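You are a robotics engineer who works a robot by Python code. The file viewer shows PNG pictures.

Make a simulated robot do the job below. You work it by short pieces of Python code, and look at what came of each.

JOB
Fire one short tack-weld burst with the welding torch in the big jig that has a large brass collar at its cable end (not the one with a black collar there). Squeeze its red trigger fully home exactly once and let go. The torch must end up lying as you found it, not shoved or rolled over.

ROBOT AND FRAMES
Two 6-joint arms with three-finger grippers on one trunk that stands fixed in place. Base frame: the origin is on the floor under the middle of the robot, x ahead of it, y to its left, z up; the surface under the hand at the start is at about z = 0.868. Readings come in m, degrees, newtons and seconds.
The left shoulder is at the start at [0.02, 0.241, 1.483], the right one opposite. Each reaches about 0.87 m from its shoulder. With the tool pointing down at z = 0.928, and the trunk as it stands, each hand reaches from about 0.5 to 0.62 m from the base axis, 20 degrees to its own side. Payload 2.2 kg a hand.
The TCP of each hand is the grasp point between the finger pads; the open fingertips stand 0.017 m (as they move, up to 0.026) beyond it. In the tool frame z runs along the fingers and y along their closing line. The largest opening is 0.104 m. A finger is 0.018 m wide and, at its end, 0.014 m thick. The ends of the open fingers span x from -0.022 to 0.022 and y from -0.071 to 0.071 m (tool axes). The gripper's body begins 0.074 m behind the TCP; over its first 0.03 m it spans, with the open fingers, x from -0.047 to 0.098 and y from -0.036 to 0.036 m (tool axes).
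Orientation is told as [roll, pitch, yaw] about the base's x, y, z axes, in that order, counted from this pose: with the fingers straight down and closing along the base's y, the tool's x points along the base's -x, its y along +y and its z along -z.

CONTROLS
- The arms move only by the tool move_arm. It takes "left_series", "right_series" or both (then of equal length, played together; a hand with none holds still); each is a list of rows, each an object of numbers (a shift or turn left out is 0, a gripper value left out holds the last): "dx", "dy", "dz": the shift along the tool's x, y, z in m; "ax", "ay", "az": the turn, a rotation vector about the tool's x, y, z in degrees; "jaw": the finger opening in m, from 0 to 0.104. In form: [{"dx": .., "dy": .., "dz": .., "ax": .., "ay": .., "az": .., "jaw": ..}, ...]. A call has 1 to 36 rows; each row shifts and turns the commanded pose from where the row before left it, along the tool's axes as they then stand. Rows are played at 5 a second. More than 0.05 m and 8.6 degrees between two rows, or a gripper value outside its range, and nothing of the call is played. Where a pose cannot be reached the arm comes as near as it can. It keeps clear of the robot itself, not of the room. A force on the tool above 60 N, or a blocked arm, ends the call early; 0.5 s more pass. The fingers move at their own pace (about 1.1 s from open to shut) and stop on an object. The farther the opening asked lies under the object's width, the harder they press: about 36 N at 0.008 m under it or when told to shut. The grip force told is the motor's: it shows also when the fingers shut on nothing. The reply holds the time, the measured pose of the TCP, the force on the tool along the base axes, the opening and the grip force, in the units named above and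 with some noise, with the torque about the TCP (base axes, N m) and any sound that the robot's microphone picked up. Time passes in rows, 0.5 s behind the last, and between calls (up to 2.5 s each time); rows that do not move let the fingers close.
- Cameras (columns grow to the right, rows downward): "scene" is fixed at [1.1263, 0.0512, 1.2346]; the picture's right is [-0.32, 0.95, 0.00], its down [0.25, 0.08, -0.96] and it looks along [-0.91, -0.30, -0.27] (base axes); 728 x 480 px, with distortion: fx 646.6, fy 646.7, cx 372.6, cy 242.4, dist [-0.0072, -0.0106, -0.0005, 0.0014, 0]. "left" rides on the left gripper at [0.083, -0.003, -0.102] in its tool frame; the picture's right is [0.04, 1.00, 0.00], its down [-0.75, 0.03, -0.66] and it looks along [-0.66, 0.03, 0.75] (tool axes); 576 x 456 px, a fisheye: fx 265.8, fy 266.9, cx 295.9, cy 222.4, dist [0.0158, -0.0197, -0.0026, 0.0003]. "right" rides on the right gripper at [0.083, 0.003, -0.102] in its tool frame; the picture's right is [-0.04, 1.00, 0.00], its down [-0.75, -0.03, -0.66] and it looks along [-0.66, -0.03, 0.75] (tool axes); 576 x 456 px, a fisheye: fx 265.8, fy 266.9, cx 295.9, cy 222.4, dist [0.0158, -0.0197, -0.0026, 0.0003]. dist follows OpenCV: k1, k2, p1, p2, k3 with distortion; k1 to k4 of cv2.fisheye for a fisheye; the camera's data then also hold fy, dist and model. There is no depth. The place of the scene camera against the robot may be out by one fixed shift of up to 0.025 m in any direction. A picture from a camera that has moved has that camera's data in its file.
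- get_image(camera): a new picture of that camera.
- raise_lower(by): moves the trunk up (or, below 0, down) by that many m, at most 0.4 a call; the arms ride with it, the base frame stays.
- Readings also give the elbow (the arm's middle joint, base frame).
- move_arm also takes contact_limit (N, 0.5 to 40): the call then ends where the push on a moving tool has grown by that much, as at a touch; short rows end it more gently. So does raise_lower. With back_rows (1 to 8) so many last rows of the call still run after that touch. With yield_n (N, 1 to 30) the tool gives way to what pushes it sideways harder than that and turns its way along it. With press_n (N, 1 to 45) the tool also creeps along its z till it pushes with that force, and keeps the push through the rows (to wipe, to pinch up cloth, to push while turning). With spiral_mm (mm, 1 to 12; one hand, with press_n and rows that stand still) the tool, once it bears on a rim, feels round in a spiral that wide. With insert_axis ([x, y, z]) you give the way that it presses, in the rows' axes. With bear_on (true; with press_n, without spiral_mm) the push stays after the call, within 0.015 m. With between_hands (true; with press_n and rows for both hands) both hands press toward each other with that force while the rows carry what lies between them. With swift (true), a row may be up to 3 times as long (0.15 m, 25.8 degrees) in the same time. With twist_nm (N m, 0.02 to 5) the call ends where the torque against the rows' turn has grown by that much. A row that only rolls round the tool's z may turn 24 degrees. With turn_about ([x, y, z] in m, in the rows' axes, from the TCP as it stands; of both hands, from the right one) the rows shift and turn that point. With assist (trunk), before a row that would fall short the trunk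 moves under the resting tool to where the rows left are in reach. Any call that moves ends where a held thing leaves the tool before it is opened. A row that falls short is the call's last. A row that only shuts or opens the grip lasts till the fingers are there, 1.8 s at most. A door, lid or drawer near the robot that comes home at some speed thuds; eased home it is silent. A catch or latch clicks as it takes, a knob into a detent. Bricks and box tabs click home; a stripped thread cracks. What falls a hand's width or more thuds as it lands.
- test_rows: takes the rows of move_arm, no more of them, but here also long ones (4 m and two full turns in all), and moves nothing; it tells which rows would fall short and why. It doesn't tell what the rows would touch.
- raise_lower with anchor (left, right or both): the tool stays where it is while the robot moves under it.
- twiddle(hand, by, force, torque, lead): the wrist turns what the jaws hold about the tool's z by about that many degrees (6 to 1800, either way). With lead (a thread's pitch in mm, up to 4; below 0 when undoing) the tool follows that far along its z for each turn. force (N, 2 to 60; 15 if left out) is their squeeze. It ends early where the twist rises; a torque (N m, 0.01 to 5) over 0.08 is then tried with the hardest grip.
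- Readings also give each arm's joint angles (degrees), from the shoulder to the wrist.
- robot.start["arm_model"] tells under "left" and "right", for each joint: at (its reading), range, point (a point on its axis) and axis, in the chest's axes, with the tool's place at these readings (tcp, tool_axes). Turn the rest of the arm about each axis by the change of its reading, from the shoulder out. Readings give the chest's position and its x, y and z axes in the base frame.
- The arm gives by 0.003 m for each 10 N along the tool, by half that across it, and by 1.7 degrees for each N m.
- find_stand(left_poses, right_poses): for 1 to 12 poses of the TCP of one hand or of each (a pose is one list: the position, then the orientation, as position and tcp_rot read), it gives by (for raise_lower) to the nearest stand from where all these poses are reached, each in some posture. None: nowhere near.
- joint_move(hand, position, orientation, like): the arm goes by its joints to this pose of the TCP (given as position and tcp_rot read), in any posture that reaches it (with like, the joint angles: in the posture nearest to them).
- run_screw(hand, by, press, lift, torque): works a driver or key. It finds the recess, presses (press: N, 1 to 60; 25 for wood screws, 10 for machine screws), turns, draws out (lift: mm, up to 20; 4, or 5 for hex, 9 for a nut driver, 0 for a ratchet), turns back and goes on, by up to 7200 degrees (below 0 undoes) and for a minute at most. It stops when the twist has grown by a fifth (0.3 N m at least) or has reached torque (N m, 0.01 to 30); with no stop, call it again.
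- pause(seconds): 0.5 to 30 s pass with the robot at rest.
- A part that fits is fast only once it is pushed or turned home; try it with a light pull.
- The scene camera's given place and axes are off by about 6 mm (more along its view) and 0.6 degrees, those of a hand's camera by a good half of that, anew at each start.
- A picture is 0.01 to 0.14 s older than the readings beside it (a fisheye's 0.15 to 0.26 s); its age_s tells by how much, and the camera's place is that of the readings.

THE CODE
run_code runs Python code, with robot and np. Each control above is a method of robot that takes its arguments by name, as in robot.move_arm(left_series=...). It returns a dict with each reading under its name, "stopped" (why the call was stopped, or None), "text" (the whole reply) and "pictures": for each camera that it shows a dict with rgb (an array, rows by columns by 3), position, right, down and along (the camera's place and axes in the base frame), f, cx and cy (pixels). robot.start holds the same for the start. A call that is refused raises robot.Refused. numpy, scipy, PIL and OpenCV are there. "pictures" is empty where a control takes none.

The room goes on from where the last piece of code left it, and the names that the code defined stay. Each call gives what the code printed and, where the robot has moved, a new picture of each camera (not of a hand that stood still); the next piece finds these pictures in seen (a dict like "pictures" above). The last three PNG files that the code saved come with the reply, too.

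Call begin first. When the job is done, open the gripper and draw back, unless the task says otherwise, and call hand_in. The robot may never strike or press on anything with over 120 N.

Request:
begin()

```text
The code runs in /workdir/runs/start0.
time: 0.0
left_position: [0.6276, 0.0378, 1.1754]
left_tcp_rot: [0.0, 0.1, 0.1]
left_wrist_force: [1.1, -0.1, 0.3]
left_moment: [0.07, -0.01, 0.02]
left_opening: 0.104
left_finger_force: 0.0
left_joint angles: [63.0, -19.1, 0.0, 35.8, -8.7, -99.9, 15.7]
left_elbow: [0.3241, 0.1289, 1.3646]
right_position: [0.4826, -0.4047, 1.1077]
right_tcp_rot: [0.0, 0.1, 0.0]
right_wrist_force: [0.4, -0.2, -0.3]
right_moment: [0.04, 0.01, -0.03]
right_opening: 0.104
right_finger_force: 0.1
right_joint angles: [25.7, 25.1, 0.0, 88.5, 24.8, -114.2, -0.7]
right_elbow: [0.1829, -0.3871, 1.2158]
trunk travel left (down, up): [-0.675, 0.067]
chest position: [0.0011, -0.0, 1.4828]
chest axes: [[1.0, -0.0002, -0.0015], [0.0002, 1.0, 0.0002], [0.0015, -0.0002, 1.0]]
at 0 s; pictures: scene, right, left
```

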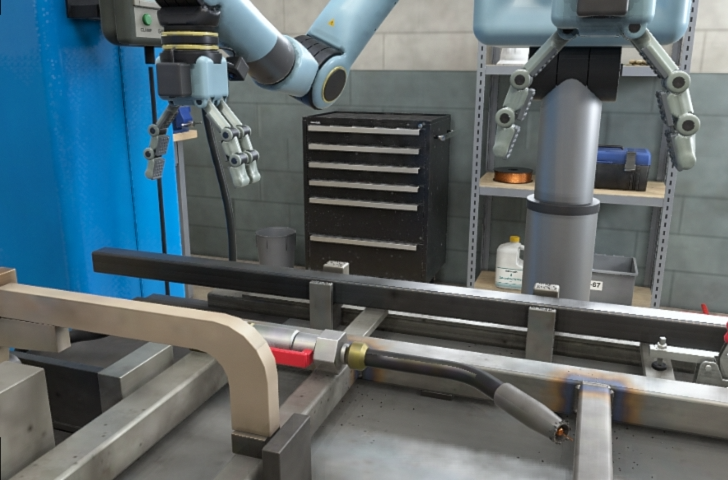

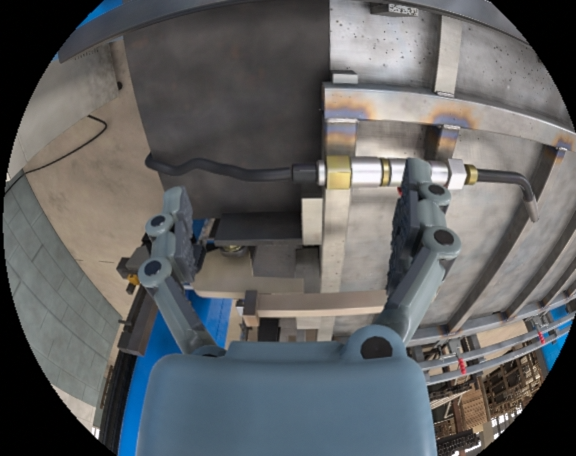

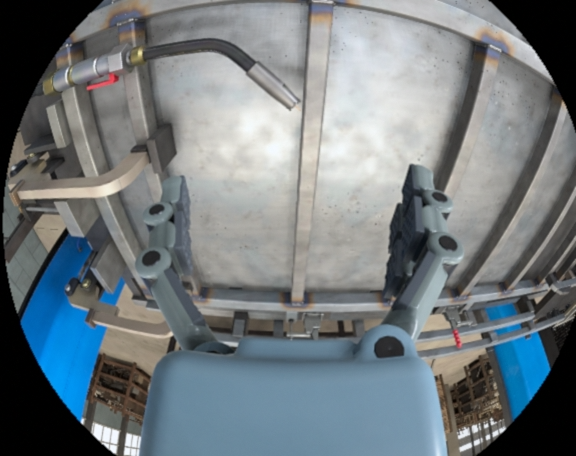

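```python
from PIL import Image
import cv2, json
S=robot.start
print(S.keys())
for k,v in S['pictures'].items():
    print(k,{a:(b if a!='rgb' else b.shape) for a,b in v.items()})
def save(p,name,box=None,s=2):
    im=Image.fromarray(p['rgb'] if isinstance(p,dict) else p)
    if box: im=im.crop(box)
    im=im.resize((int(im.width*s),int(im.height*s)),Image.LANCZOS); im.save(name)
P=S['pictures']
save(P['scene'],'a.png',(180,270,620,480),3)
save(P['right'],'b.png',(250,100,576,300),4)
save(P['left'],'c.png',(0,0,330,220),4)
print(S['arm_model'])
```

```text
dict_keys(['stopped', 'text', 'time', 'left_position', 'left_tcp_rot', 'left_wrist_force', 'left_moment', 'left_opening', 'left_finger_force', 'left_joint angles', 'left_elbow', 'right_position', 'right_tcp_rot', 'right_wrist_force', 'right_moment', 'right_opening', 'right_finger_force', 'right_joint angles', 'right_elbow', 'trunk travel left (down, up)', 'chest position', 'chest axes', 'pictures', 'arm_model'])
scene {'position': array([1.1263, 0.0512, 1.2346]), 'right': array([-0.3166,  0.9486,  0.    ]), 'down': array([ 0.2541,  0.0848, -0.9635]), 'along': array([-0.9139, -0.305 , -0.2678]), 'f': 646.6, 'cx': 372.6, 'cy': 242.4, 'fy': 646.7, 'dist': array([-0.0072, -0.0106, -0.0005,  0.0014,  0.    ]), 'model': 'radial', 'age_s': 0.025, 'rgb': (480, 728, 3)}
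right {'position': array([ 0.3984, -0.4001,  1.2118]), 'right': array([0.041 , 0.9992, 0.001 ]), 'down': array([ 0.7537, -0.0316,  0.6565]), 'along': array([ 0.656 , -0.0262, -0.7543]), 'f': 265.8, 'cx': 295.9, 'cy': 222.4, 'fy': 266.9, 'dist': array([ 0.0158, -0.0197, -0.0026,  0.0003]), 'model': 'fisheye', 'age_s': 0.208, 'rgb': (456, 576, 3)}
left {'position': array([0.5442, 0.0333, 1.2765]), 'right': array([-4.080e-02,  9.992e-01,  8.000e-04]), 'down': array([0.7546, 0.0303, 0.6555]), 'along': array([ 0.655 ,  0.0274, -0.7552]), 'f': 265.8, 'cx': 295.9, 'cy': 222.4, 'fy': 266.9, 'dist': array([ 0.0158, -0.0197, -0.0026,  0.0003]), 'model': 'fisheye', 'age_s': 0.215, 'rgb': (456, 576, 3)}
{'left': {'at': [62.98, -19.14, 0.0, 35.76, -8.72, -99.86, 15.68], 'range': [[-66.0, 170.0], [-23.0, 147.0], [0.0, 0.0], [2.0, 144.0], [-164.0, 164.0], [-115.0, 115.0], [-172.0, 172.0]], 'point': [[0.0193, 0.1704, 0.0002], [0.0193, 0.2414, 0.0002], [0.106, 0.2077, -0.0439], [0.322, 0.1289, -0.1198], [0.4219, 0.0961, -0.1319], [0.6262, 0.0387, -0.0947], [0.6263, 0.0387, -0.1497]], 'axis': [[0.0, -1.0, 0.0002], [0.4539, 0.0001, 0.891], [0.0, 0.0, 0.0], [-0.2922, -0.9447, 0.149], [-0.9483, 0.2661, -0.1728], [-0.2701, -0.9628, -0.0002], [-0.0016, 0.0002, 1.0]], 'slides': [False, False, False, False, False, False, False], 'tcp': [0.6265, 0.0387, -0.3069], 'tool_axes': [[-1.0, -0.0002, -0.0016], [-0.0002, 1.0, -0.0002], [0.0016, -0.0002, -1.0]]}, 'right': {'at': [25.66, 25.13, 0.0, 88.47, 24.83, -114.22, -0.7], 'range': [[-66.0, 170.0], [-23.0, 147.0], [0.0, 0.0], [2.0, 144.0], [-164.0, 164.0], [-115.0, 115.0], [-172.0, 172.0]], 'point': [[0.0193, -0.17, 0.0003], [0.0193, -0.241, 0.0003], [0.0597, -0.2847, -0.0837], [0.1814, -0.3867, -0.2665], [0.285, -0.4008, -0.2499], [0.4813, -0.4032, -0.1613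], [0.4814, -0.4032, -0.2163]], 'axis': [[0.0, -1.0, 0.0002], [-0.9012, -0.0001, -0.4334], [0.0, 0.0, 0.0], [-0.1841, -0.9053, 0.3828], [0.9113, -0.0112, 0.4116], [-0.0124, -0.9999, 0.0002], [0.0015, -0.0002, -1.0]], 'slides': [False, False, False, False, False, False, False], 'tcp': [0.4816, -0.4033, -0.3734], 'tool_axes': [[-1.0, 0.0002, -0.0015], [0.0002, 1.0, -0.0002], [0.0015, -0.0002, -1.0]]}}
at 0 s; pictures: a.png, b.png, c.png
```

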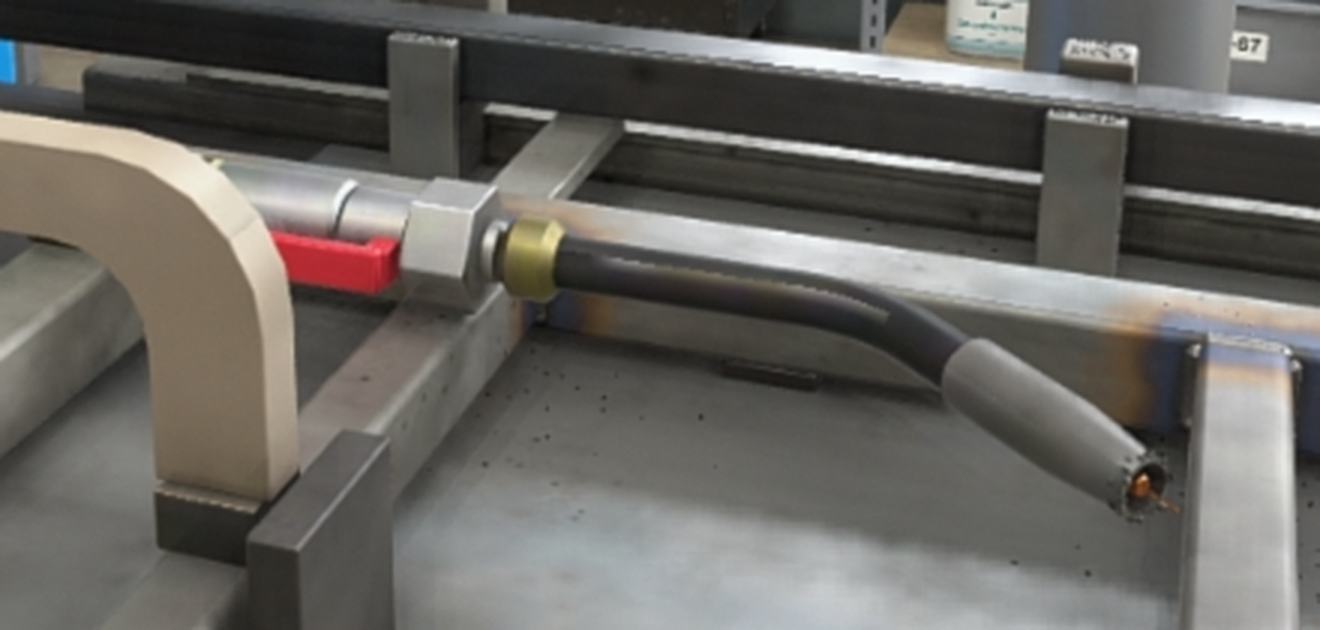

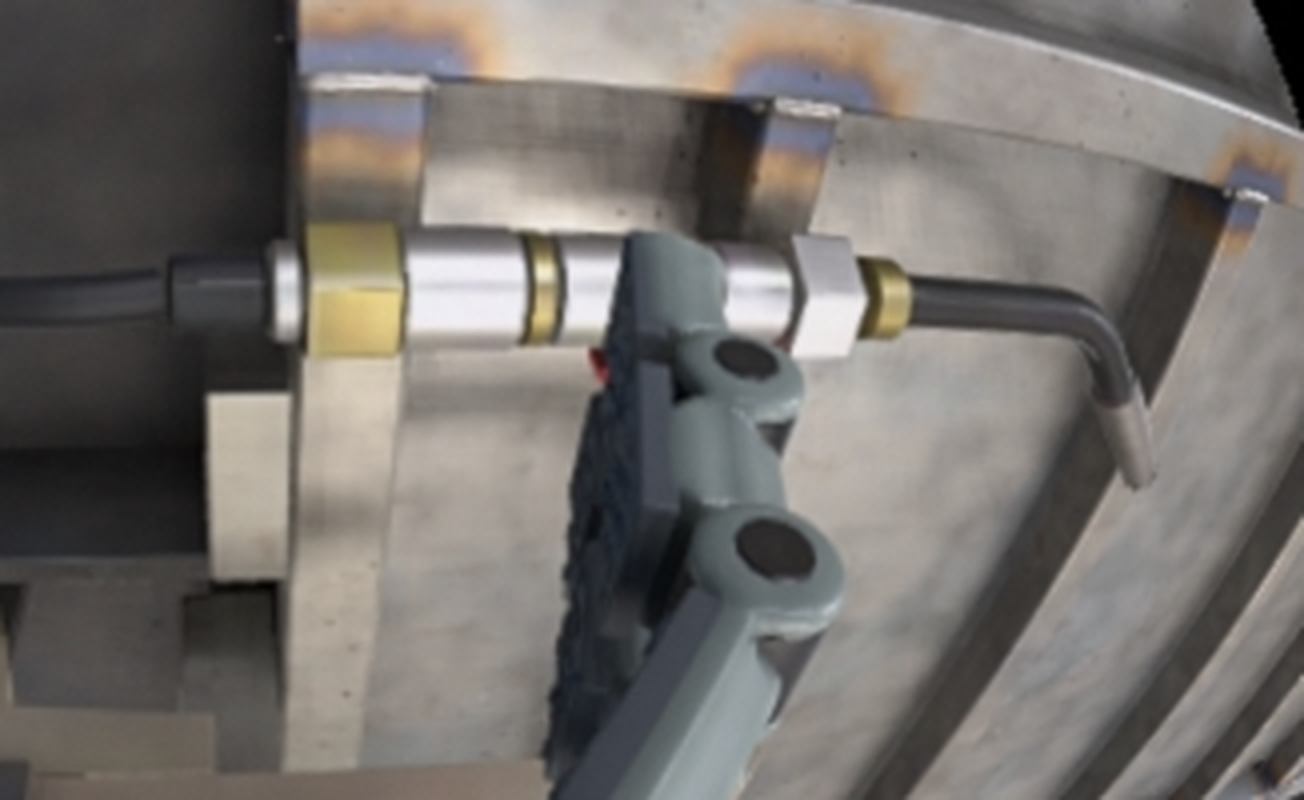

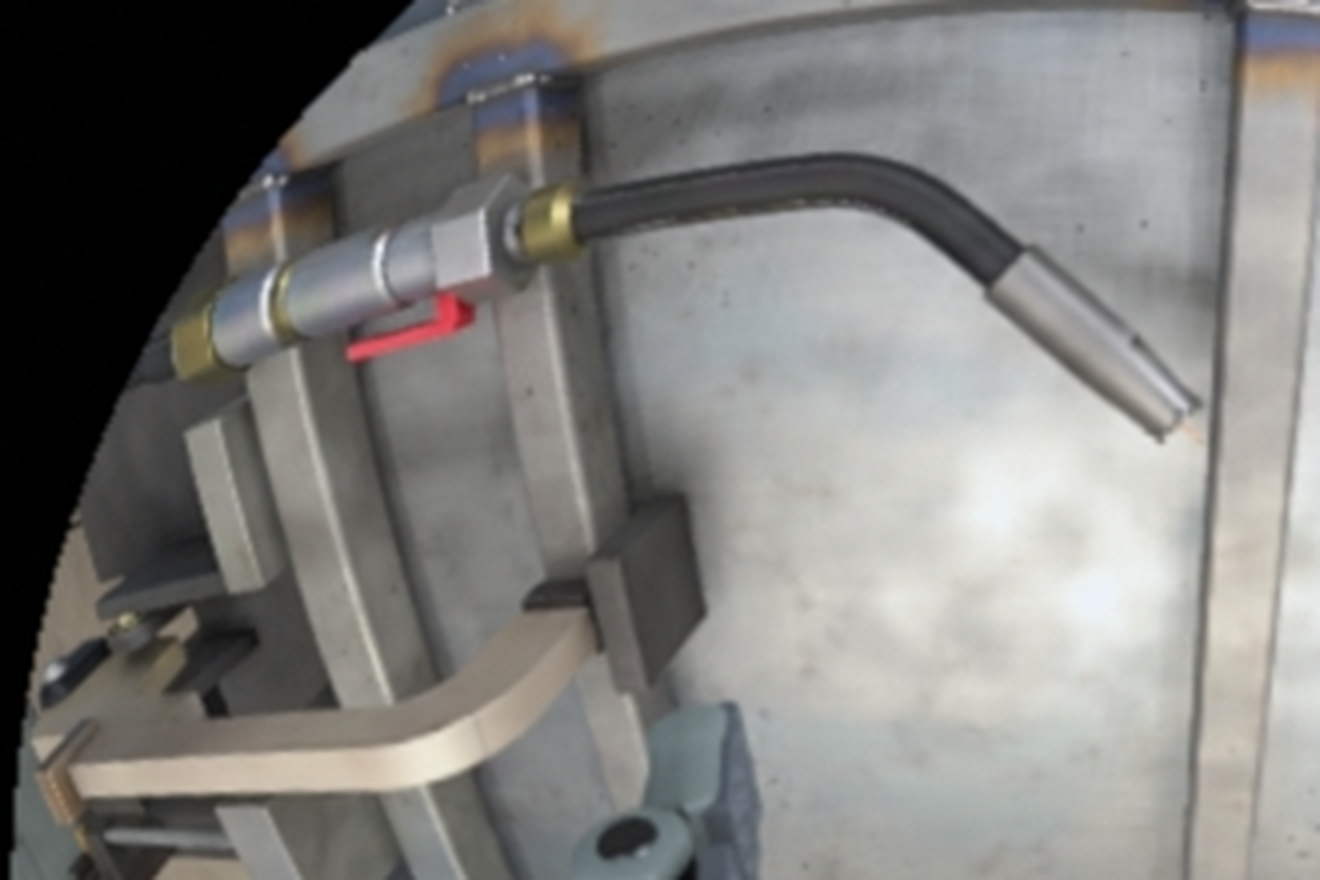

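```python
from scipy.spatial.transform import Rotation as Rot
np.set_printoptions(precision=4,suppress=True)
def ray(p,u,v):
    K=np.array([[p['f'],0,p['cx']],[0,p['fy'],p['cy']],[0,0,1.]])
    pt=np.array([[[u,v]]],float)
    if p['model']=='fisheye':
        x=(u-p['cx'])/p['f']; y=(v-p['cy'])/p['fy']; td=np.hypot(x,y); k=p['dist']; t=td
        for _ in range(30):
            f=t*(1+k[0]*t**2+k[1]*t**4+k[2]*t**6+k[3]*t**8)-td
            df=1+3*k[0]*t**2+5*k[1]*t**4+7*k[2]*t**6+9*k[3]*t**8
            t-=f/df
        c=np.array([np.sin(t)*x/max(td,1e-9),np.sin(t)*y/max(td,1e-9),np.cos(t)])
    else:
        q=cv2.undistortPoints(pt,K,np.array(p['dist']))[0,0]; c=np.array([q[0],q[1],1.])
    d=c[0]*p['right']+c[1]*p['down']+c[2]*p['along']
    return np.array(p['position']),d/np.linalg.norm(d)
def proj(p,X):
    d=np.array(X)-p['position']; c=np.array([d@p['right'],d@p['down'],d@p['along']]); k=p['dist']
    if p['model']=='fisheye':
        r=np.hypot(c[0],c[1]); t=np.arctan2(r,c[2]); td=t*(1+k[0]*t**2+k[1]*t**4+k[2]*t**6+k[3]*t**8)
        return np.array([p['cx']+p['f']*td*c[0]/r,p['cy']+p['fy']*td*c[1]/r])
    K=np.array([[p['f'],0,p['cx']],[0,p['fy'],p['cy']],[0,0,1.]])
    return cv2.projectPoints(c[None],np.zeros(3),np.zeros(3),K,np.array(k))[0][0,0]
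def tri(obs):
    A=np.zeros((3,3));b=np.zeros(3)
    for p,u,v in obs:
        o,d=ray(p,u,v);M=np.eye(3)-np.outer(d,d);A+=M;b+=M@o
    X=np.linalg.solve(A,b)
    return X,[np.round(proj(p,X)-[u,v],1) for p,u,v in obs]
def onz(p,u,v,z):
    o,d=ray(p,u,v);return o+d*(z-o[2])/d[2]
sc,R0,L0=P['scene'],P['right'],P['left']
a=lambda u,v:(sc,180+u/3,270+v/3)
b=lambda u,v:(R0,250+u/4,100+v/4)
c=lambda u,v:(L0,u/4,v/4)
print('nozzle',tri([a(1143,487),b(1140,480),c(1183,425)]))
print('brass front',tri([a(533,260),b(885,297),c(550,223)]))
print('hex front',tri([a(450,245),b(825,297),c(480,240)]))
print('brass hex',tri([b(353,290),c(200,345)]))
print('ring',tri([b(543,290),c(280,305)]))
print('trig tip',tri([b(592,362),c(350,353)]))
print('trig pivot',tri([a(385,262),c(460,312)]))
print('weld1',tri([b(368,82),c(265,183)]))
print('weld2',tri([b(805,105),c(510,88)]))
print('weld3',tri([a(1247,342),b(1248,195),c(1285,3)]))
print('clamp foot',tri([a(298,548),c(605,560)]))
```

```text
nozzle (array([0.6422, 0.0415, 0.9442]), [array([-10.3,   2.7]), array([ 2.5, -0.8]), array([3.3, 1.8])])
brass front (array([ 0.5558, -0.165 ,  0.9435]), [array([-8.8, -0.4]), array([ 3.5, -0.2]), array([ 3.8, -1.6])])
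hex front (array([ 0.5556, -0.1939,  0.9455]), [array([-7.1, -1.1]), array([ 2.7, -0.3]), array([ 3.2, -1.5])])
brass hex (array([ 0.5566, -0.3579,  0.9475]), [array([-0.6,  1.7]), array([ 0.4, -1.2])])
ring (array([ 0.555 , -0.3007,  0.9491]), [array([-0.3,  0.8]), array([ 0.2, -0.6])])
trig tip (array([ 0.5857, -0.2756,  0.9399]), [array([ 0.1, -0.3]), array([-0.1,  0.2])])
trig pivot (array([ 0.5796, -0.2035,  0.9504]), [array([-3.5, -2.9]), array([ 3.1, -1.1])])
weld1 (array([ 0.5019, -0.3478,  0.9063]), [array([ 1.1, -3. ]), array([-0.7,  2.2])])
weld2 (array([ 0.5019, -0.2031,  0.9132]), [array([ 0.3, -0.6]), array([-0.2,  0.6])])
weld3 (array([0.5016, 0.0685, 0.92  ]), [array([-10. ,   3.4]), array([2.5, 0.2]), array([5. , 0.9])])
clamp foot (array([ 0.6931, -0.1822,  0.9164]), [array([-5. , -3.8]), array([ 3.2, -1.1])])
at 0 s; pictures: none, as the robot has not moved
```

```python
R00=np.diag([-1.,1,-1])
def Rof(rpy): return Rot.from_euler('xyz',rpy,degrees=True).as_matrix()@R00
last=dict(S)
def rows_to(hand,pos,rpy,jaw=None,step=0.03,astep=7,frm=None):
    p0,r0=(np.array(last[hand+'_position']),Rof(last[hand+'_tcp_rot'])) if frm is None else (np.array(frm[0]),Rof(frm[1]))
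    r1=Rof(rpy); dp=np.array(pos)-p0; rv=Rot.from_matrix(r0.T@r1).as_rotvec()
    n=int(max(1,np.ceil(np.linalg.norm(dp)/step),np.ceil(np.degrees(np.linalg.norm(rv))/astep)))
    rows=[];r=r0
    for i in range(n):
        d=r.T@dp/n; w=np.degrees(rv)/n
        row=dict(dx=float(d[0]),dy=float(d[1]),dz=float(d[2]),ax=float(w[0]),ay=float(w[1]),az=float(w[2]))
        if jaw is not None: row['jaw']=jaw
        rows.append(row); r=r@Rot.from_rotvec(rv/n).as_matrix()
    return rows
def go(hand,pos,rpy,jaw=None,step=0.03,astep=7,show=True,**kw):
    global last
    r=robot.move_arm(**{hand+'_series':rows_to(hand,pos,rpy,jaw,step,astep)},**kw); last.update(r)
    if show: print({k:r[k] for k in r if k.startswith(hand) or k in('stopped','time')})
    return r
for yaw in (90,-90):
    rows=rows_to('right',[0.56,-0.26,1.10],[0,0,yaw])
    rows+=rows_to('right',[0.56,-0.26,0.945],[0,0,yaw],frm=([0.56,-0.26,1.10],[0,0,yaw]))
    print(yaw,robot.test_rows(right_series=rows)['text'])
save(R0,'a.png',None,2.2); save(L0,'b.png',None,2.2); save(sc,'c.png',None,1.8)
```

```text
90 every row is in reach
-90 every row is in reach
at 0 s; pictures: scene, a.png, b.png, c.png
```

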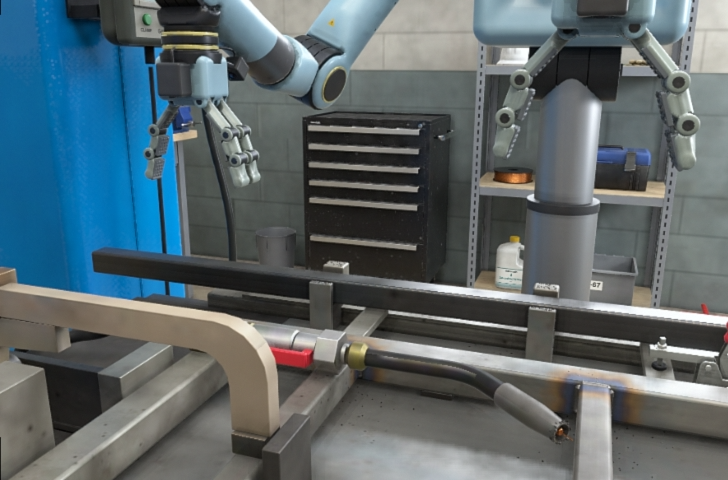

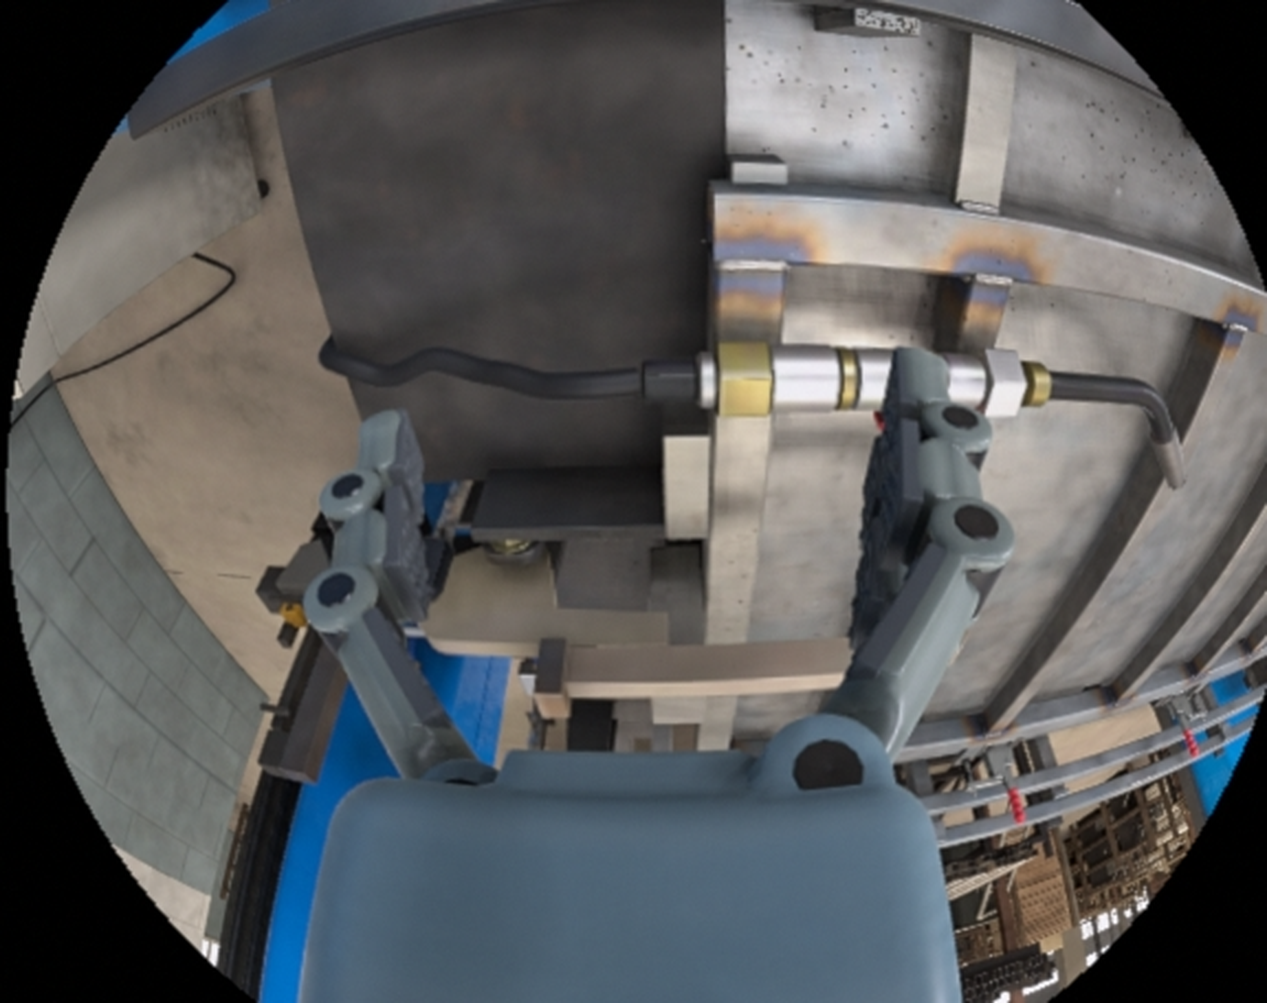

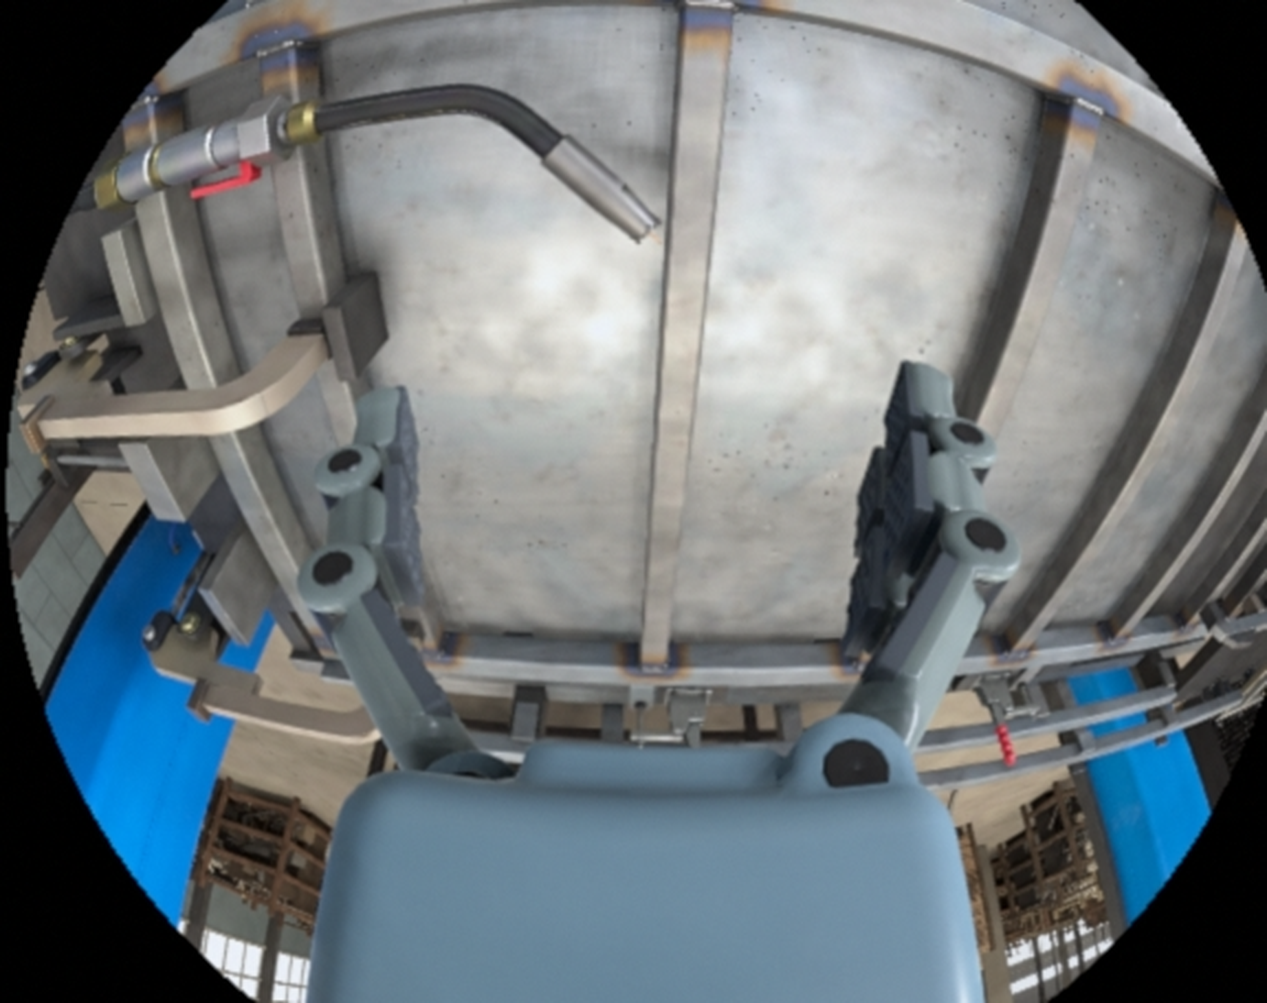

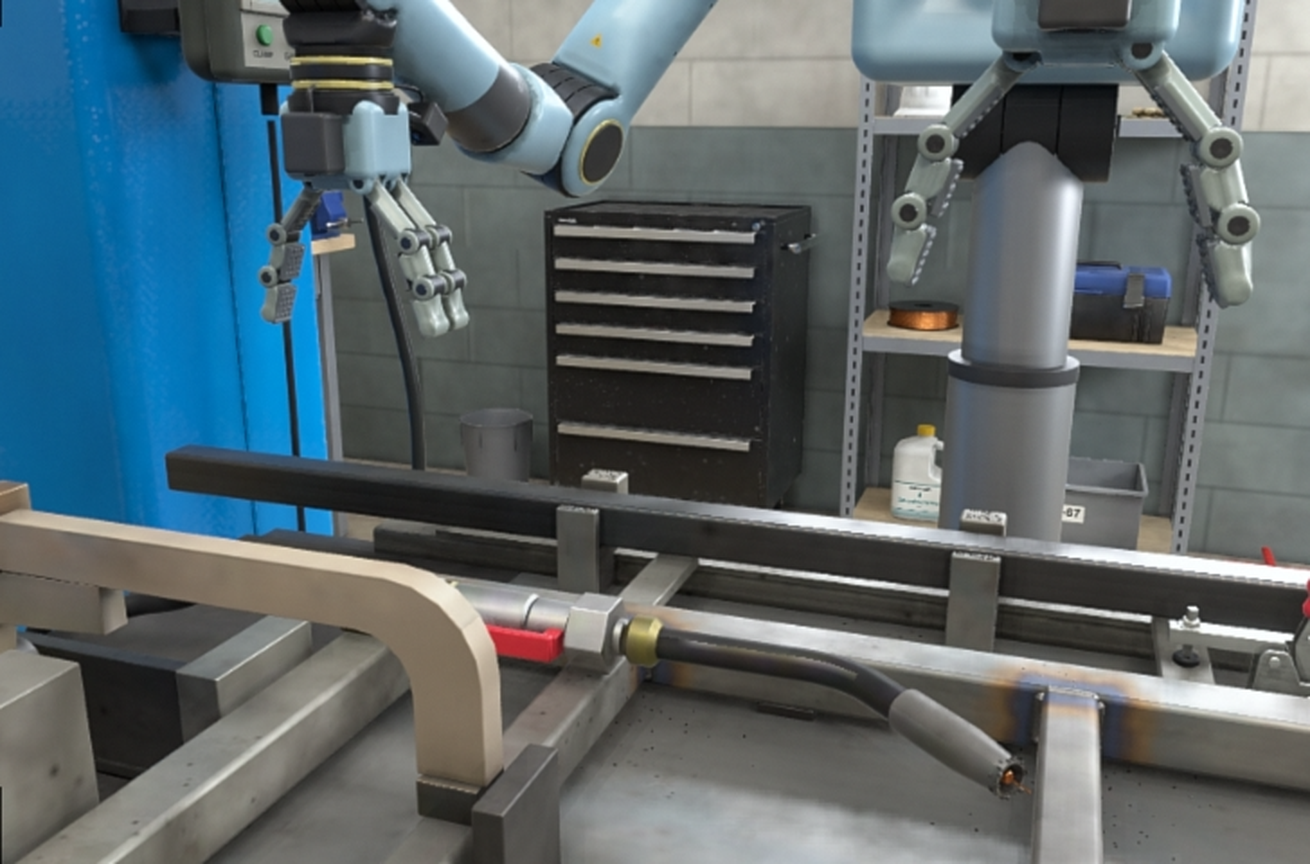

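```python
r=go('right',[0.58,-0.25,1.11],[0,0,0])
robot.pause(seconds=0.5)
R1=robot.get_image(camera='right')['pictures']['right']
save(R1,'a.png',(150,20,450,200),4)
```

```text
{'stopped': None, 'time': 2.0, 'right_position': [0.5809, -0.25, 1.1099], 'right_tcp_rot': [0.0, 0.2, 0.0], 'right_wrist_force': [-0.3, -0.9, -0.4], 'right_moment': [0.01, 0.01, 0.01], 'right_opening': 0.104, 'right_finger_force': 0.2, 'right_joint angles': [41.7, 0.9, 0.0, 67.7, 0.7, -109.4, -0.3], 'right_elbow': [0.2693, -0.2466, 1.2463], "right joints allow a turn about the tool's z of": [170.0, -170.0]}
at 3 s; pictures: scene, right, a.png
```

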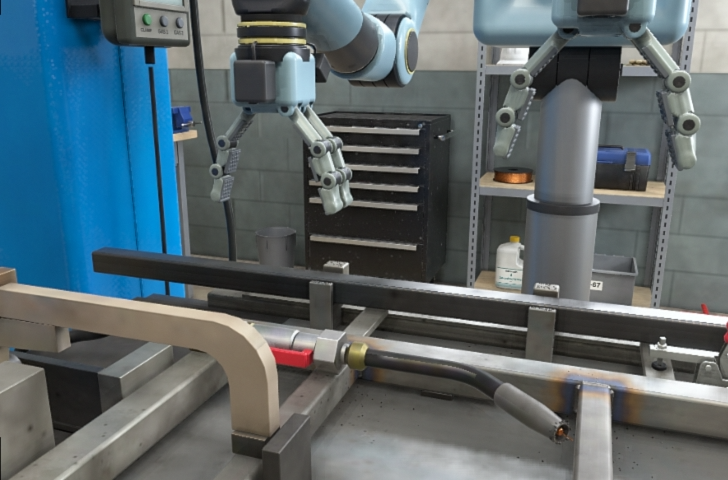

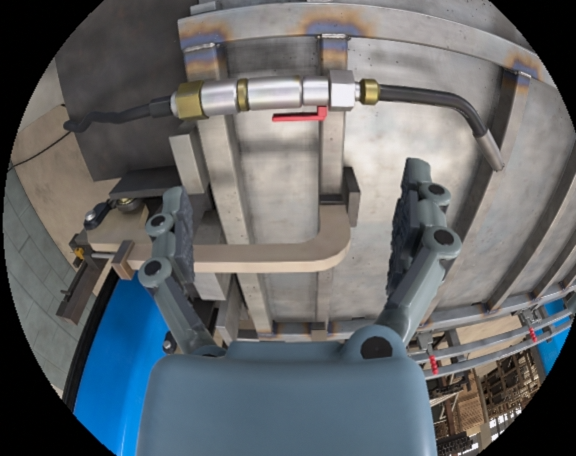

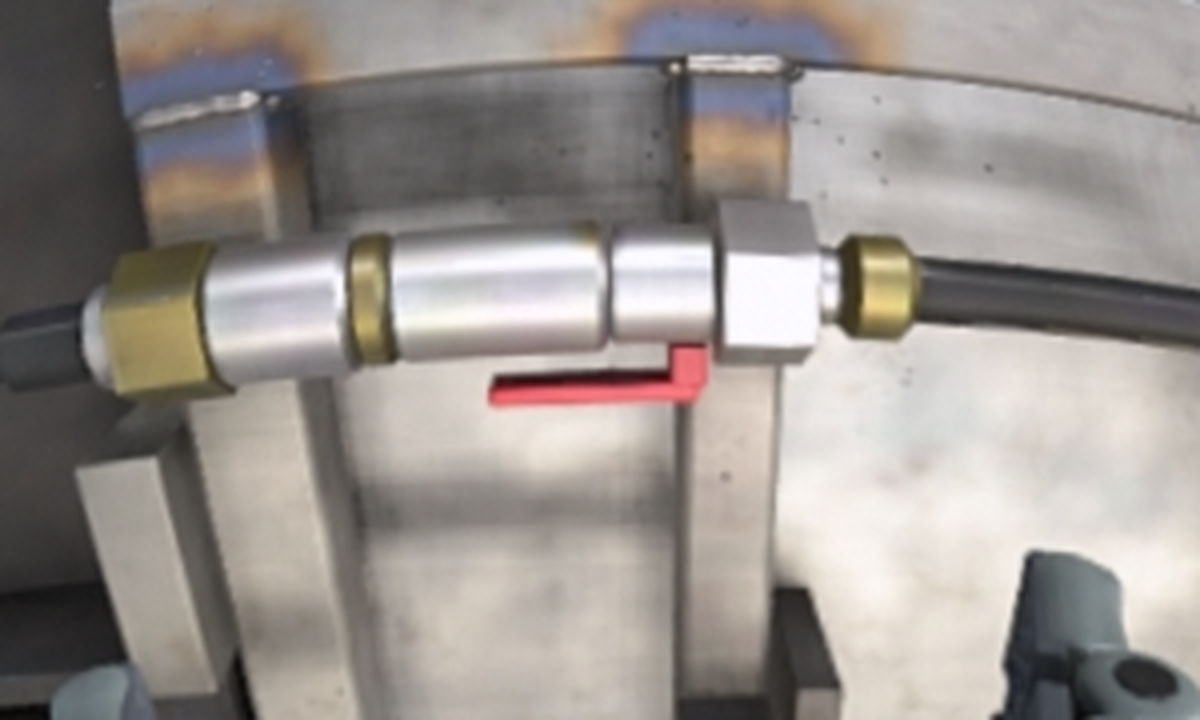

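```python
d=lambda u,v:(R1,150+u/4,20+v/4)
print('brass front',tri([d(880,287),b(885,297),c(550,223)]))
print('brass hex',tri([d(160,322),b(353,290),c(200,345)]))
print('ring',tri([d(370,298),b(543,290),c(280,305)]))
print('trig tip',tri([d(490,393),b(590,362),c(350,353)]))
print('weld2',tri([d(735,63),b(805,105),c(510,88)]))
print('weld1',tri([d(197,108),b(368,82),c(265,183)]))
for n,(u,v) in dict(body_a=(500,228),body_b=(500,358),trig_tip_out=(492,407),trig_tip_in=(492,378),trig_base=(690,402),hexL=(718,280),hexR=(815,280),ring=(370,298)).items():
    print(n,onz(*d(u,v),0.945))
r=go('right',[0.56,-0.255,1.10],[0,0,90])
robot.pause(seconds=0.5)
R2=robot.get_image(camera='right')['pictures']['right']
save(R2,'a.png',(180,0,420,240),4)
```

```text
brass front (array([ 0.5574, -0.1715,  0.9434]), [array([ 0.6, -1.4]), array([-0.4,  0.6]), array([-0.1,  0.4])])
brass hex (array([ 0.5564, -0.3581,  0.9476]), [array([0.3, 0.2]), array([-0.7,  1.5]), array([ 0.3, -1.2])])
ring (array([ 0.5556, -0.3008,  0.9491]), [array([ 0.1, -1.2]), array([-0.4,  1.3]), array([ 0.2, -0.2])])
trig tip (array([ 0.5867, -0.2752,  0.9396]), [array([-1.2, -1.2]), array([0.7, 0.2]), array([0.3, 0.7])])
weld2 (array([ 0.502 , -0.2043,  0.9128]), [array([ 1.5, -0.3]), array([-0.5, -0.7]), array([-0.7,  0.8])])
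weld1 (array([ 0.5018, -0.3498,  0.9069]), [array([ 2.8, -0.8]), array([-0.4, -2.9]), array([-1.6,  2.5])])
body_a [ 0.5423 -0.2677  0.945 ]
body_b [ 0.5768 -0.2701  0.945 ]
trig_tip_out [ 0.5903 -0.2733  0.945 ]
trig_tip_in [ 0.5822 -0.2726  0.945 ]
trig_base [ 0.5909 -0.2213  0.945 ]
hexL [ 0.5577 -0.2143  0.945 ]
hexR [ 0.5573 -0.1895  0.945 ]
ring [ 0.5578 -0.3019  0.945 ]
{'stopped': None, 'time': 6.2, 'right_position': [0.5584, -0.2546, 1.1004], 'right_tcp_rot': [-0.2, -0.1, 90.0], 'right_wrist_force': [-0.8, 0.8, 1.0], 'right_moment': [0.0, 0.0, 0.0], 'right_opening': 0.104, 'right_finger_force': 0.0, 'right_joint angles': [37.0, 1.6, 0.0, 74.3, 1.5, -111.0, -90.3], 'right_elbow': [0.2497, -0.2511, 1.2286], "right joints allow a turn about the tool's z of": [260.0, -80.0]}
at 7 s; pictures: scene, right, a.png
```

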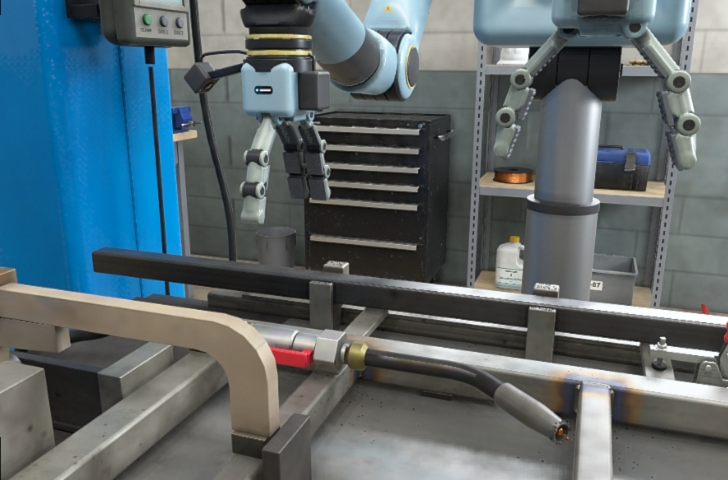

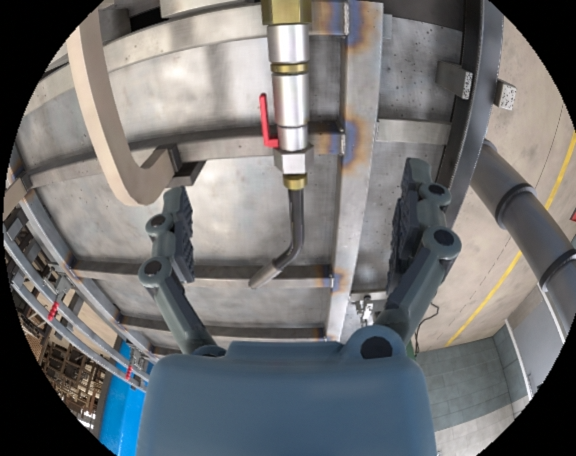

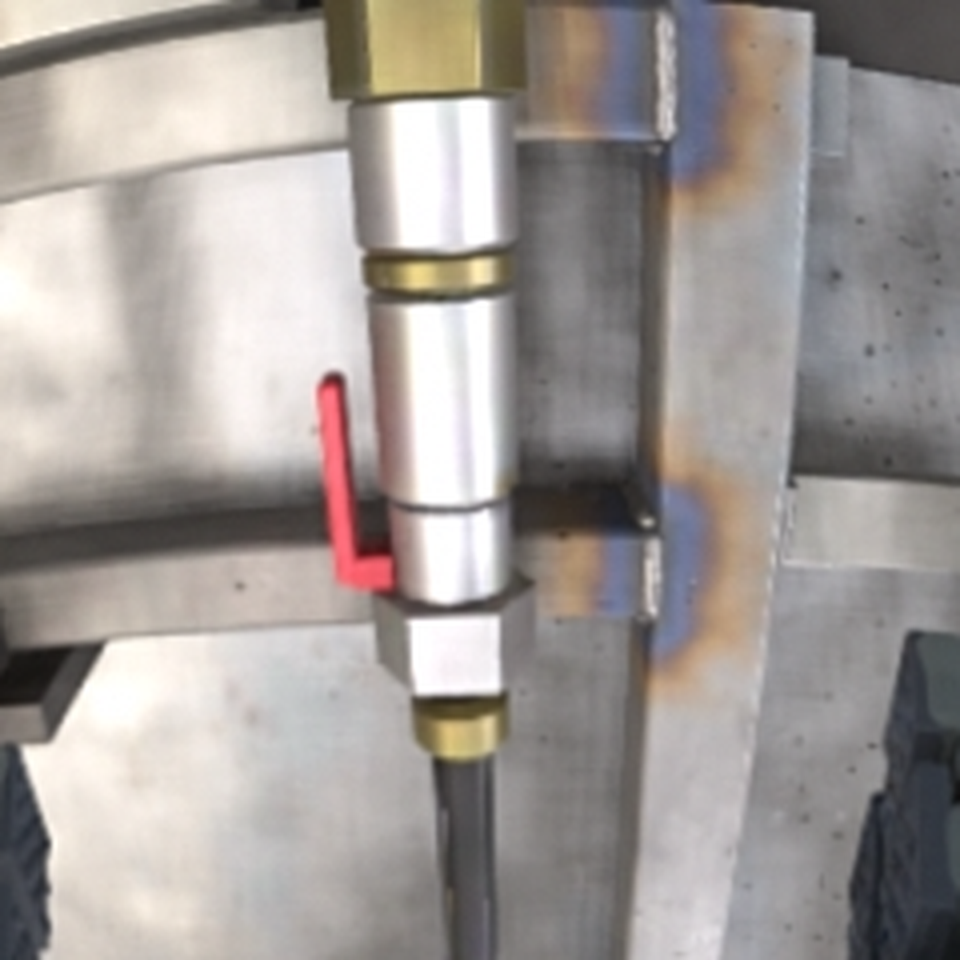

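```python
e=lambda u,v:(R2,180+u/4,v/4)
print('trig tip',tri([e(331,378),d(490,393),b(590,362),c(350,353)]))
print('trig base',tri([e(348,580),d(695,395)]))
print('brass front',tri([e(461,725),d(880,287),b(885,297),c(550,223)]))
print('weld2',tri([e(654,577),d(735,63),b(805,105),c(510,88)]))
print('hex top corner',tri([e(413,693),d(815,347)]),tri([e(500,693),d(817,262)]))
r=go('right',[0.562,-0.255,1.02],[0,0,90],jaw=0.08,step=0.02)
robot.pause(seconds=0.5)
R3=robot.get_image(camera='right')['pictures']['right']
save(R3,'a.png',(160,0,440,280),4)
```

```text
trig tip (array([ 0.5877, -0.2752,  0.9392]), [array([ 2.4, -0.4]), array([-1.1, -0.5]), array([0.5, 0.7]), array([0.6, 1.2])])
trig base (array([ 0.5908, -0.2195,  0.9401]), [array([ 0.1, -0.1]), array([0.1, 0.1])])
brass front (array([ 0.559 , -0.1716,  0.942 ]), [array([3.2, 0.8]), array([ 0.1, -0.2]), array([-1.3,  1. ]), array([0.5, 1.4])])
weld2 (array([ 0.5025, -0.2043,  0.9122]), [array([1.2, 0.2]), array([1.4, 0.2]), array([-0.9, -0.5]), array([-0.4,  1.1])])
hex top corner (array([ 0.5745, -0.1895,  0.9502]), [array([ 0.5, -0.4]), array([0.3, 0.5])]) (array([ 0.5509, -0.191 ,  0.9545]), [array([ 0.4, -0.3]), array([0.2, 0.4])])
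{'stopped': None, 'time': 8.3, 'right_position': [0.5613, -0.2538, 1.02], 'right_tcp_rot': [-0.1, -0.1, 90.0], 'right_wrist_force': [-0.5, 0.0, -0.5], 'right_moment': [0.02, 0.0, 0.06], 'right_opening': 0.08, 'right_finger_force': 0.1, 'right_joint angles': [35.3, 1.5, 0.0, 62.4, 1.4, -97.5, -90.6], 'right_elbow': [0.2436, -0.2478, 1.2181], "right joints allow a turn about the tool's z of": [260.0, -80.0]}
at 9 s; pictures: scene, right, a.png
```

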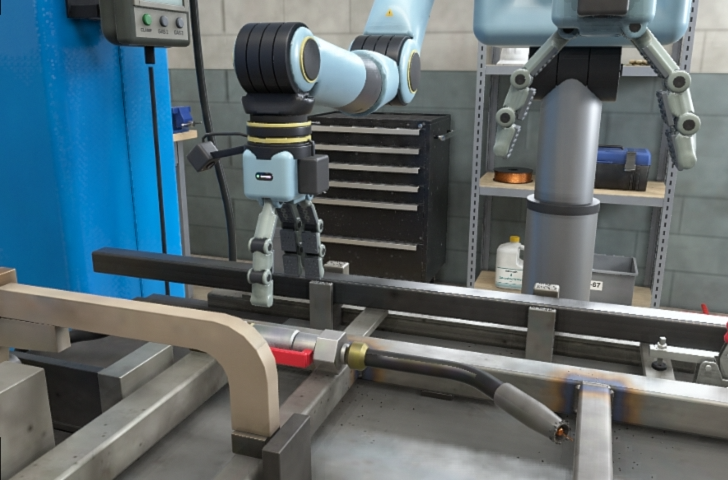

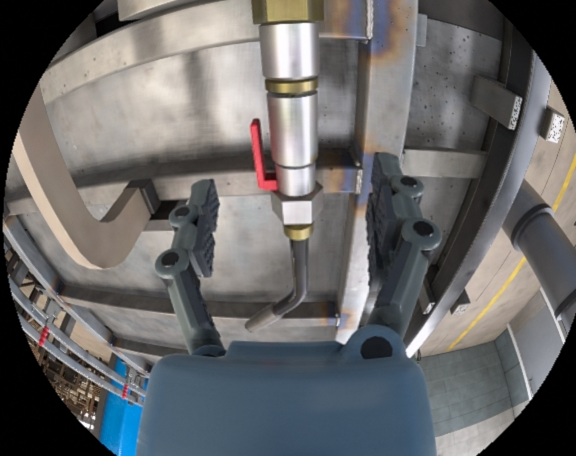

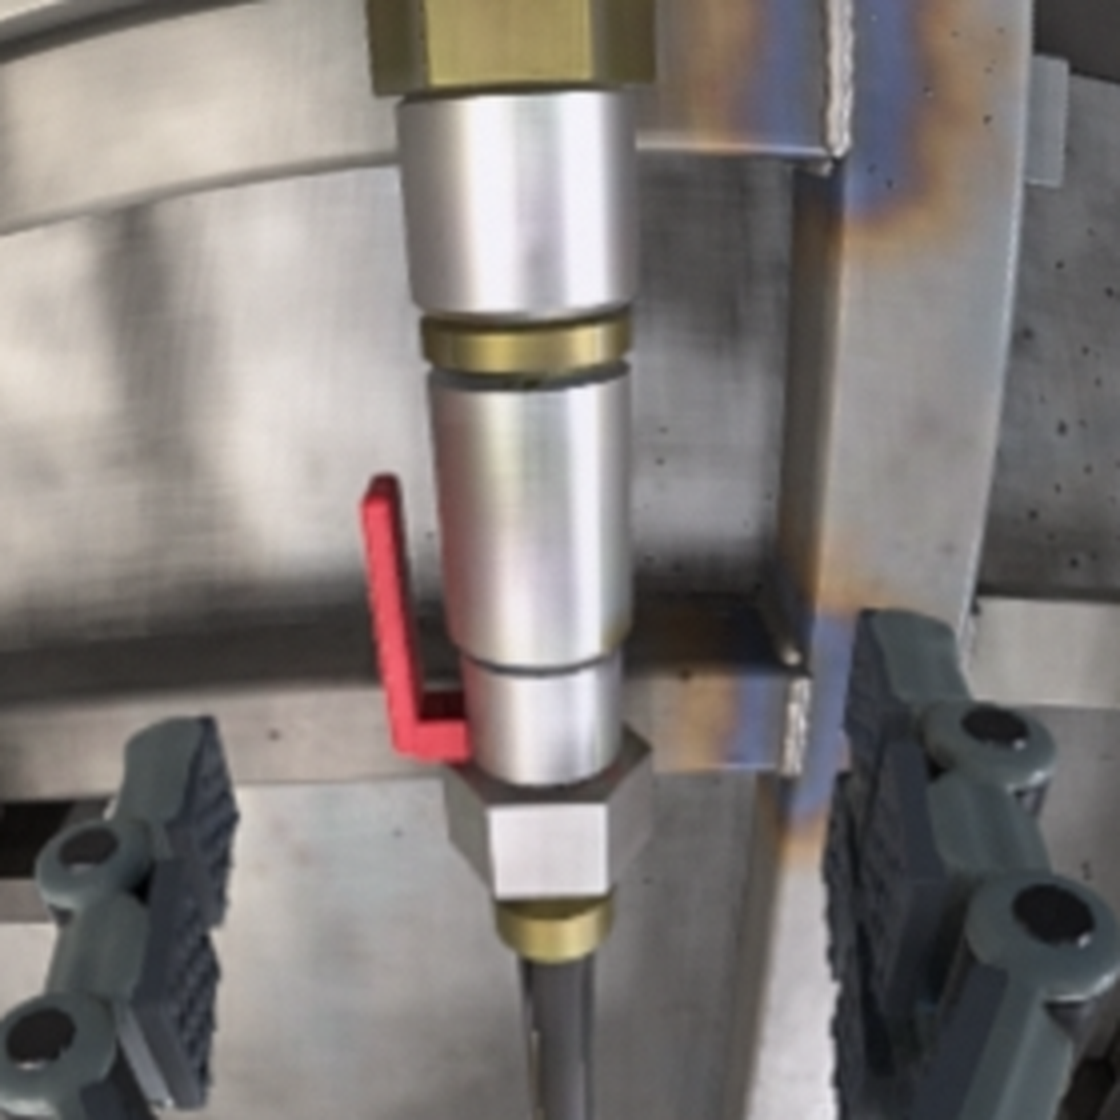

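```python
f=lambda u,v:(R3,160+u/4,v/4)
print('hex A',tri([f(495,897),e(413,694),d(815,347)]))
print('hex B',tri([f(608,895),e(500,693),d(817,262)]))
print('hex C',tri([f(490,805),e(410,616),d(722,345)]))
print('hex D',tri([f(607,803),e(500,615),d(725,260)]))
print('brass E',tri([f(430,87),e(370,95),d(200,355)]))
print('brass F',tri([f(592,80),e(483,92),d(197,285)]))
print('trig tip top out',tri([f(362,500),e(318,388),d(490,406)]))
print('trig base top out',tri([f(396,750),e(338,582),d(695,403)]))
print('hex vertex',tri([f(651,748),e(535,581),d(719,203)]))
for z in (0.93,0.935):
  for n,(u,v) in dict(bodyL1=(428,385),bodyR1=(630,380),bodyL2=(447,620),bodyR2=(631,620),rearL=(399,110),rearR=(636,110)).items():
    print(z,n,onz(*f(u,v),z))
print(R3['position'],R2['position'])
```

```text
hex A (array([ 0.5739, -0.1908,  0.9552]), [array([ 0.6, -1.4]), array([0.8, 0.7]), array([0.1, 1.3])])
hex B (array([ 0.5507, -0.1918,  0.9575]), [array([ 0.1, -0.8]), array([0.6, 0.5]), array([0. , 0.7])])
hex C (array([ 0.5733, -0.2142,  0.9549]), [array([ 0.6, -1.1]), array([0.5, 0.6]), array([0.1, 0.9])])
hex D (array([ 0.5506, -0.2139,  0.9556]), [array([ 0.2, -0.7]), array([0.2, 0.6]), array([-0.1,  0.3])])
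brass E (array([ 0.5721, -0.346 ,  0.9489]), [array([ 4.4, -2.4]), array([ 3. , -1.5]), array([3.1, 4.5])])
brass F (array([ 0.5495, -0.3448,  0.9481]), [array([ 1.8, -0.6]), array([ 0.9, -0.8]), array([1.4, 1.5])])
trig tip top out (array([ 0.5924, -0.2736,  0.9424]), [array([ 1.1, -0.8]), array([ 0.6, -0.1]), array([0.6, 1.3])])
trig base top out (array([ 0.5929, -0.2197,  0.9426]), [array([ 0.4, -0.8]), array([0.4, 0.3]), array([0.1, 0.7])])
hex vertex (array([ 0.5401, -0.2128,  0.934 ]), [array([ 0.4, -1.3]), array([0.5, 0.9]), array([0. , 0.8])])
0.93 bodyL1 [ 0.581  -0.2904  0.93  ]
0.93 bodyR1 [ 0.5445 -0.2897  0.93  ]
0.93 bodyL2 [ 0.5816 -0.2416  0.93  ]
0.93 bodyR2 [ 0.5445 -0.24    0.93  ]
0.93 rearL [ 0.5821 -0.3417  0.93  ]
0.93 rearR [ 0.5426 -0.3396  0.93  ]
0.935 bodyL1 [ 0.5804 -0.2916  0.935 ]
0.935 bodyR1 [ 0.5448 -0.2909  0.935 ]
0.935 bodyL2 [ 0.581 -0.244  0.935]
0.935 bodyR2 [ 0.5449 -0.2425  0.935 ]
0.935 rearL [ 0.5815 -0.3416  0.935 ]
0.935 rearR [ 0.543  -0.3395  0.935 ]
[ 0.5577 -0.3376  1.1238] [ 0.5541 -0.3376  1.2019]
at 9 s; pictures: none, as the robot has not moved
```

```python
r=go('right',[0.5675,-0.267,0.975],[0,0,90],jaw=0.076,step=0.01,contact_limit=5)
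last.update(robot.pause(seconds=0.5))
R4=robot.get_image(camera='right')['pictures']['right']
save(R4,'a.png',(160,20,440,300),4)
```

```text
{'stopped': None, 'time': 11.2, 'right_position': [0.5684, -0.2673, 0.9759], 'right_tcp_rot': [-0.1, -0.1, 90.0], 'right_wrist_force': [-0.4, -1.0, 0.1], 'right_moment': [-0.01, -0.05, -0.02], 'right_opening': 0.076, 'right_finger_force': 0.1, 'right_joint angles': [37.2, 2.8, 0.0, 51.2, 2.3, -88.2, -91.6], 'right_elbow': [0.2533, -0.259, 1.2306], "right joints allow a turn about the tool's z of": [260.0, -80.0]}
at 12 s; pictures: scene, right, a.png
```

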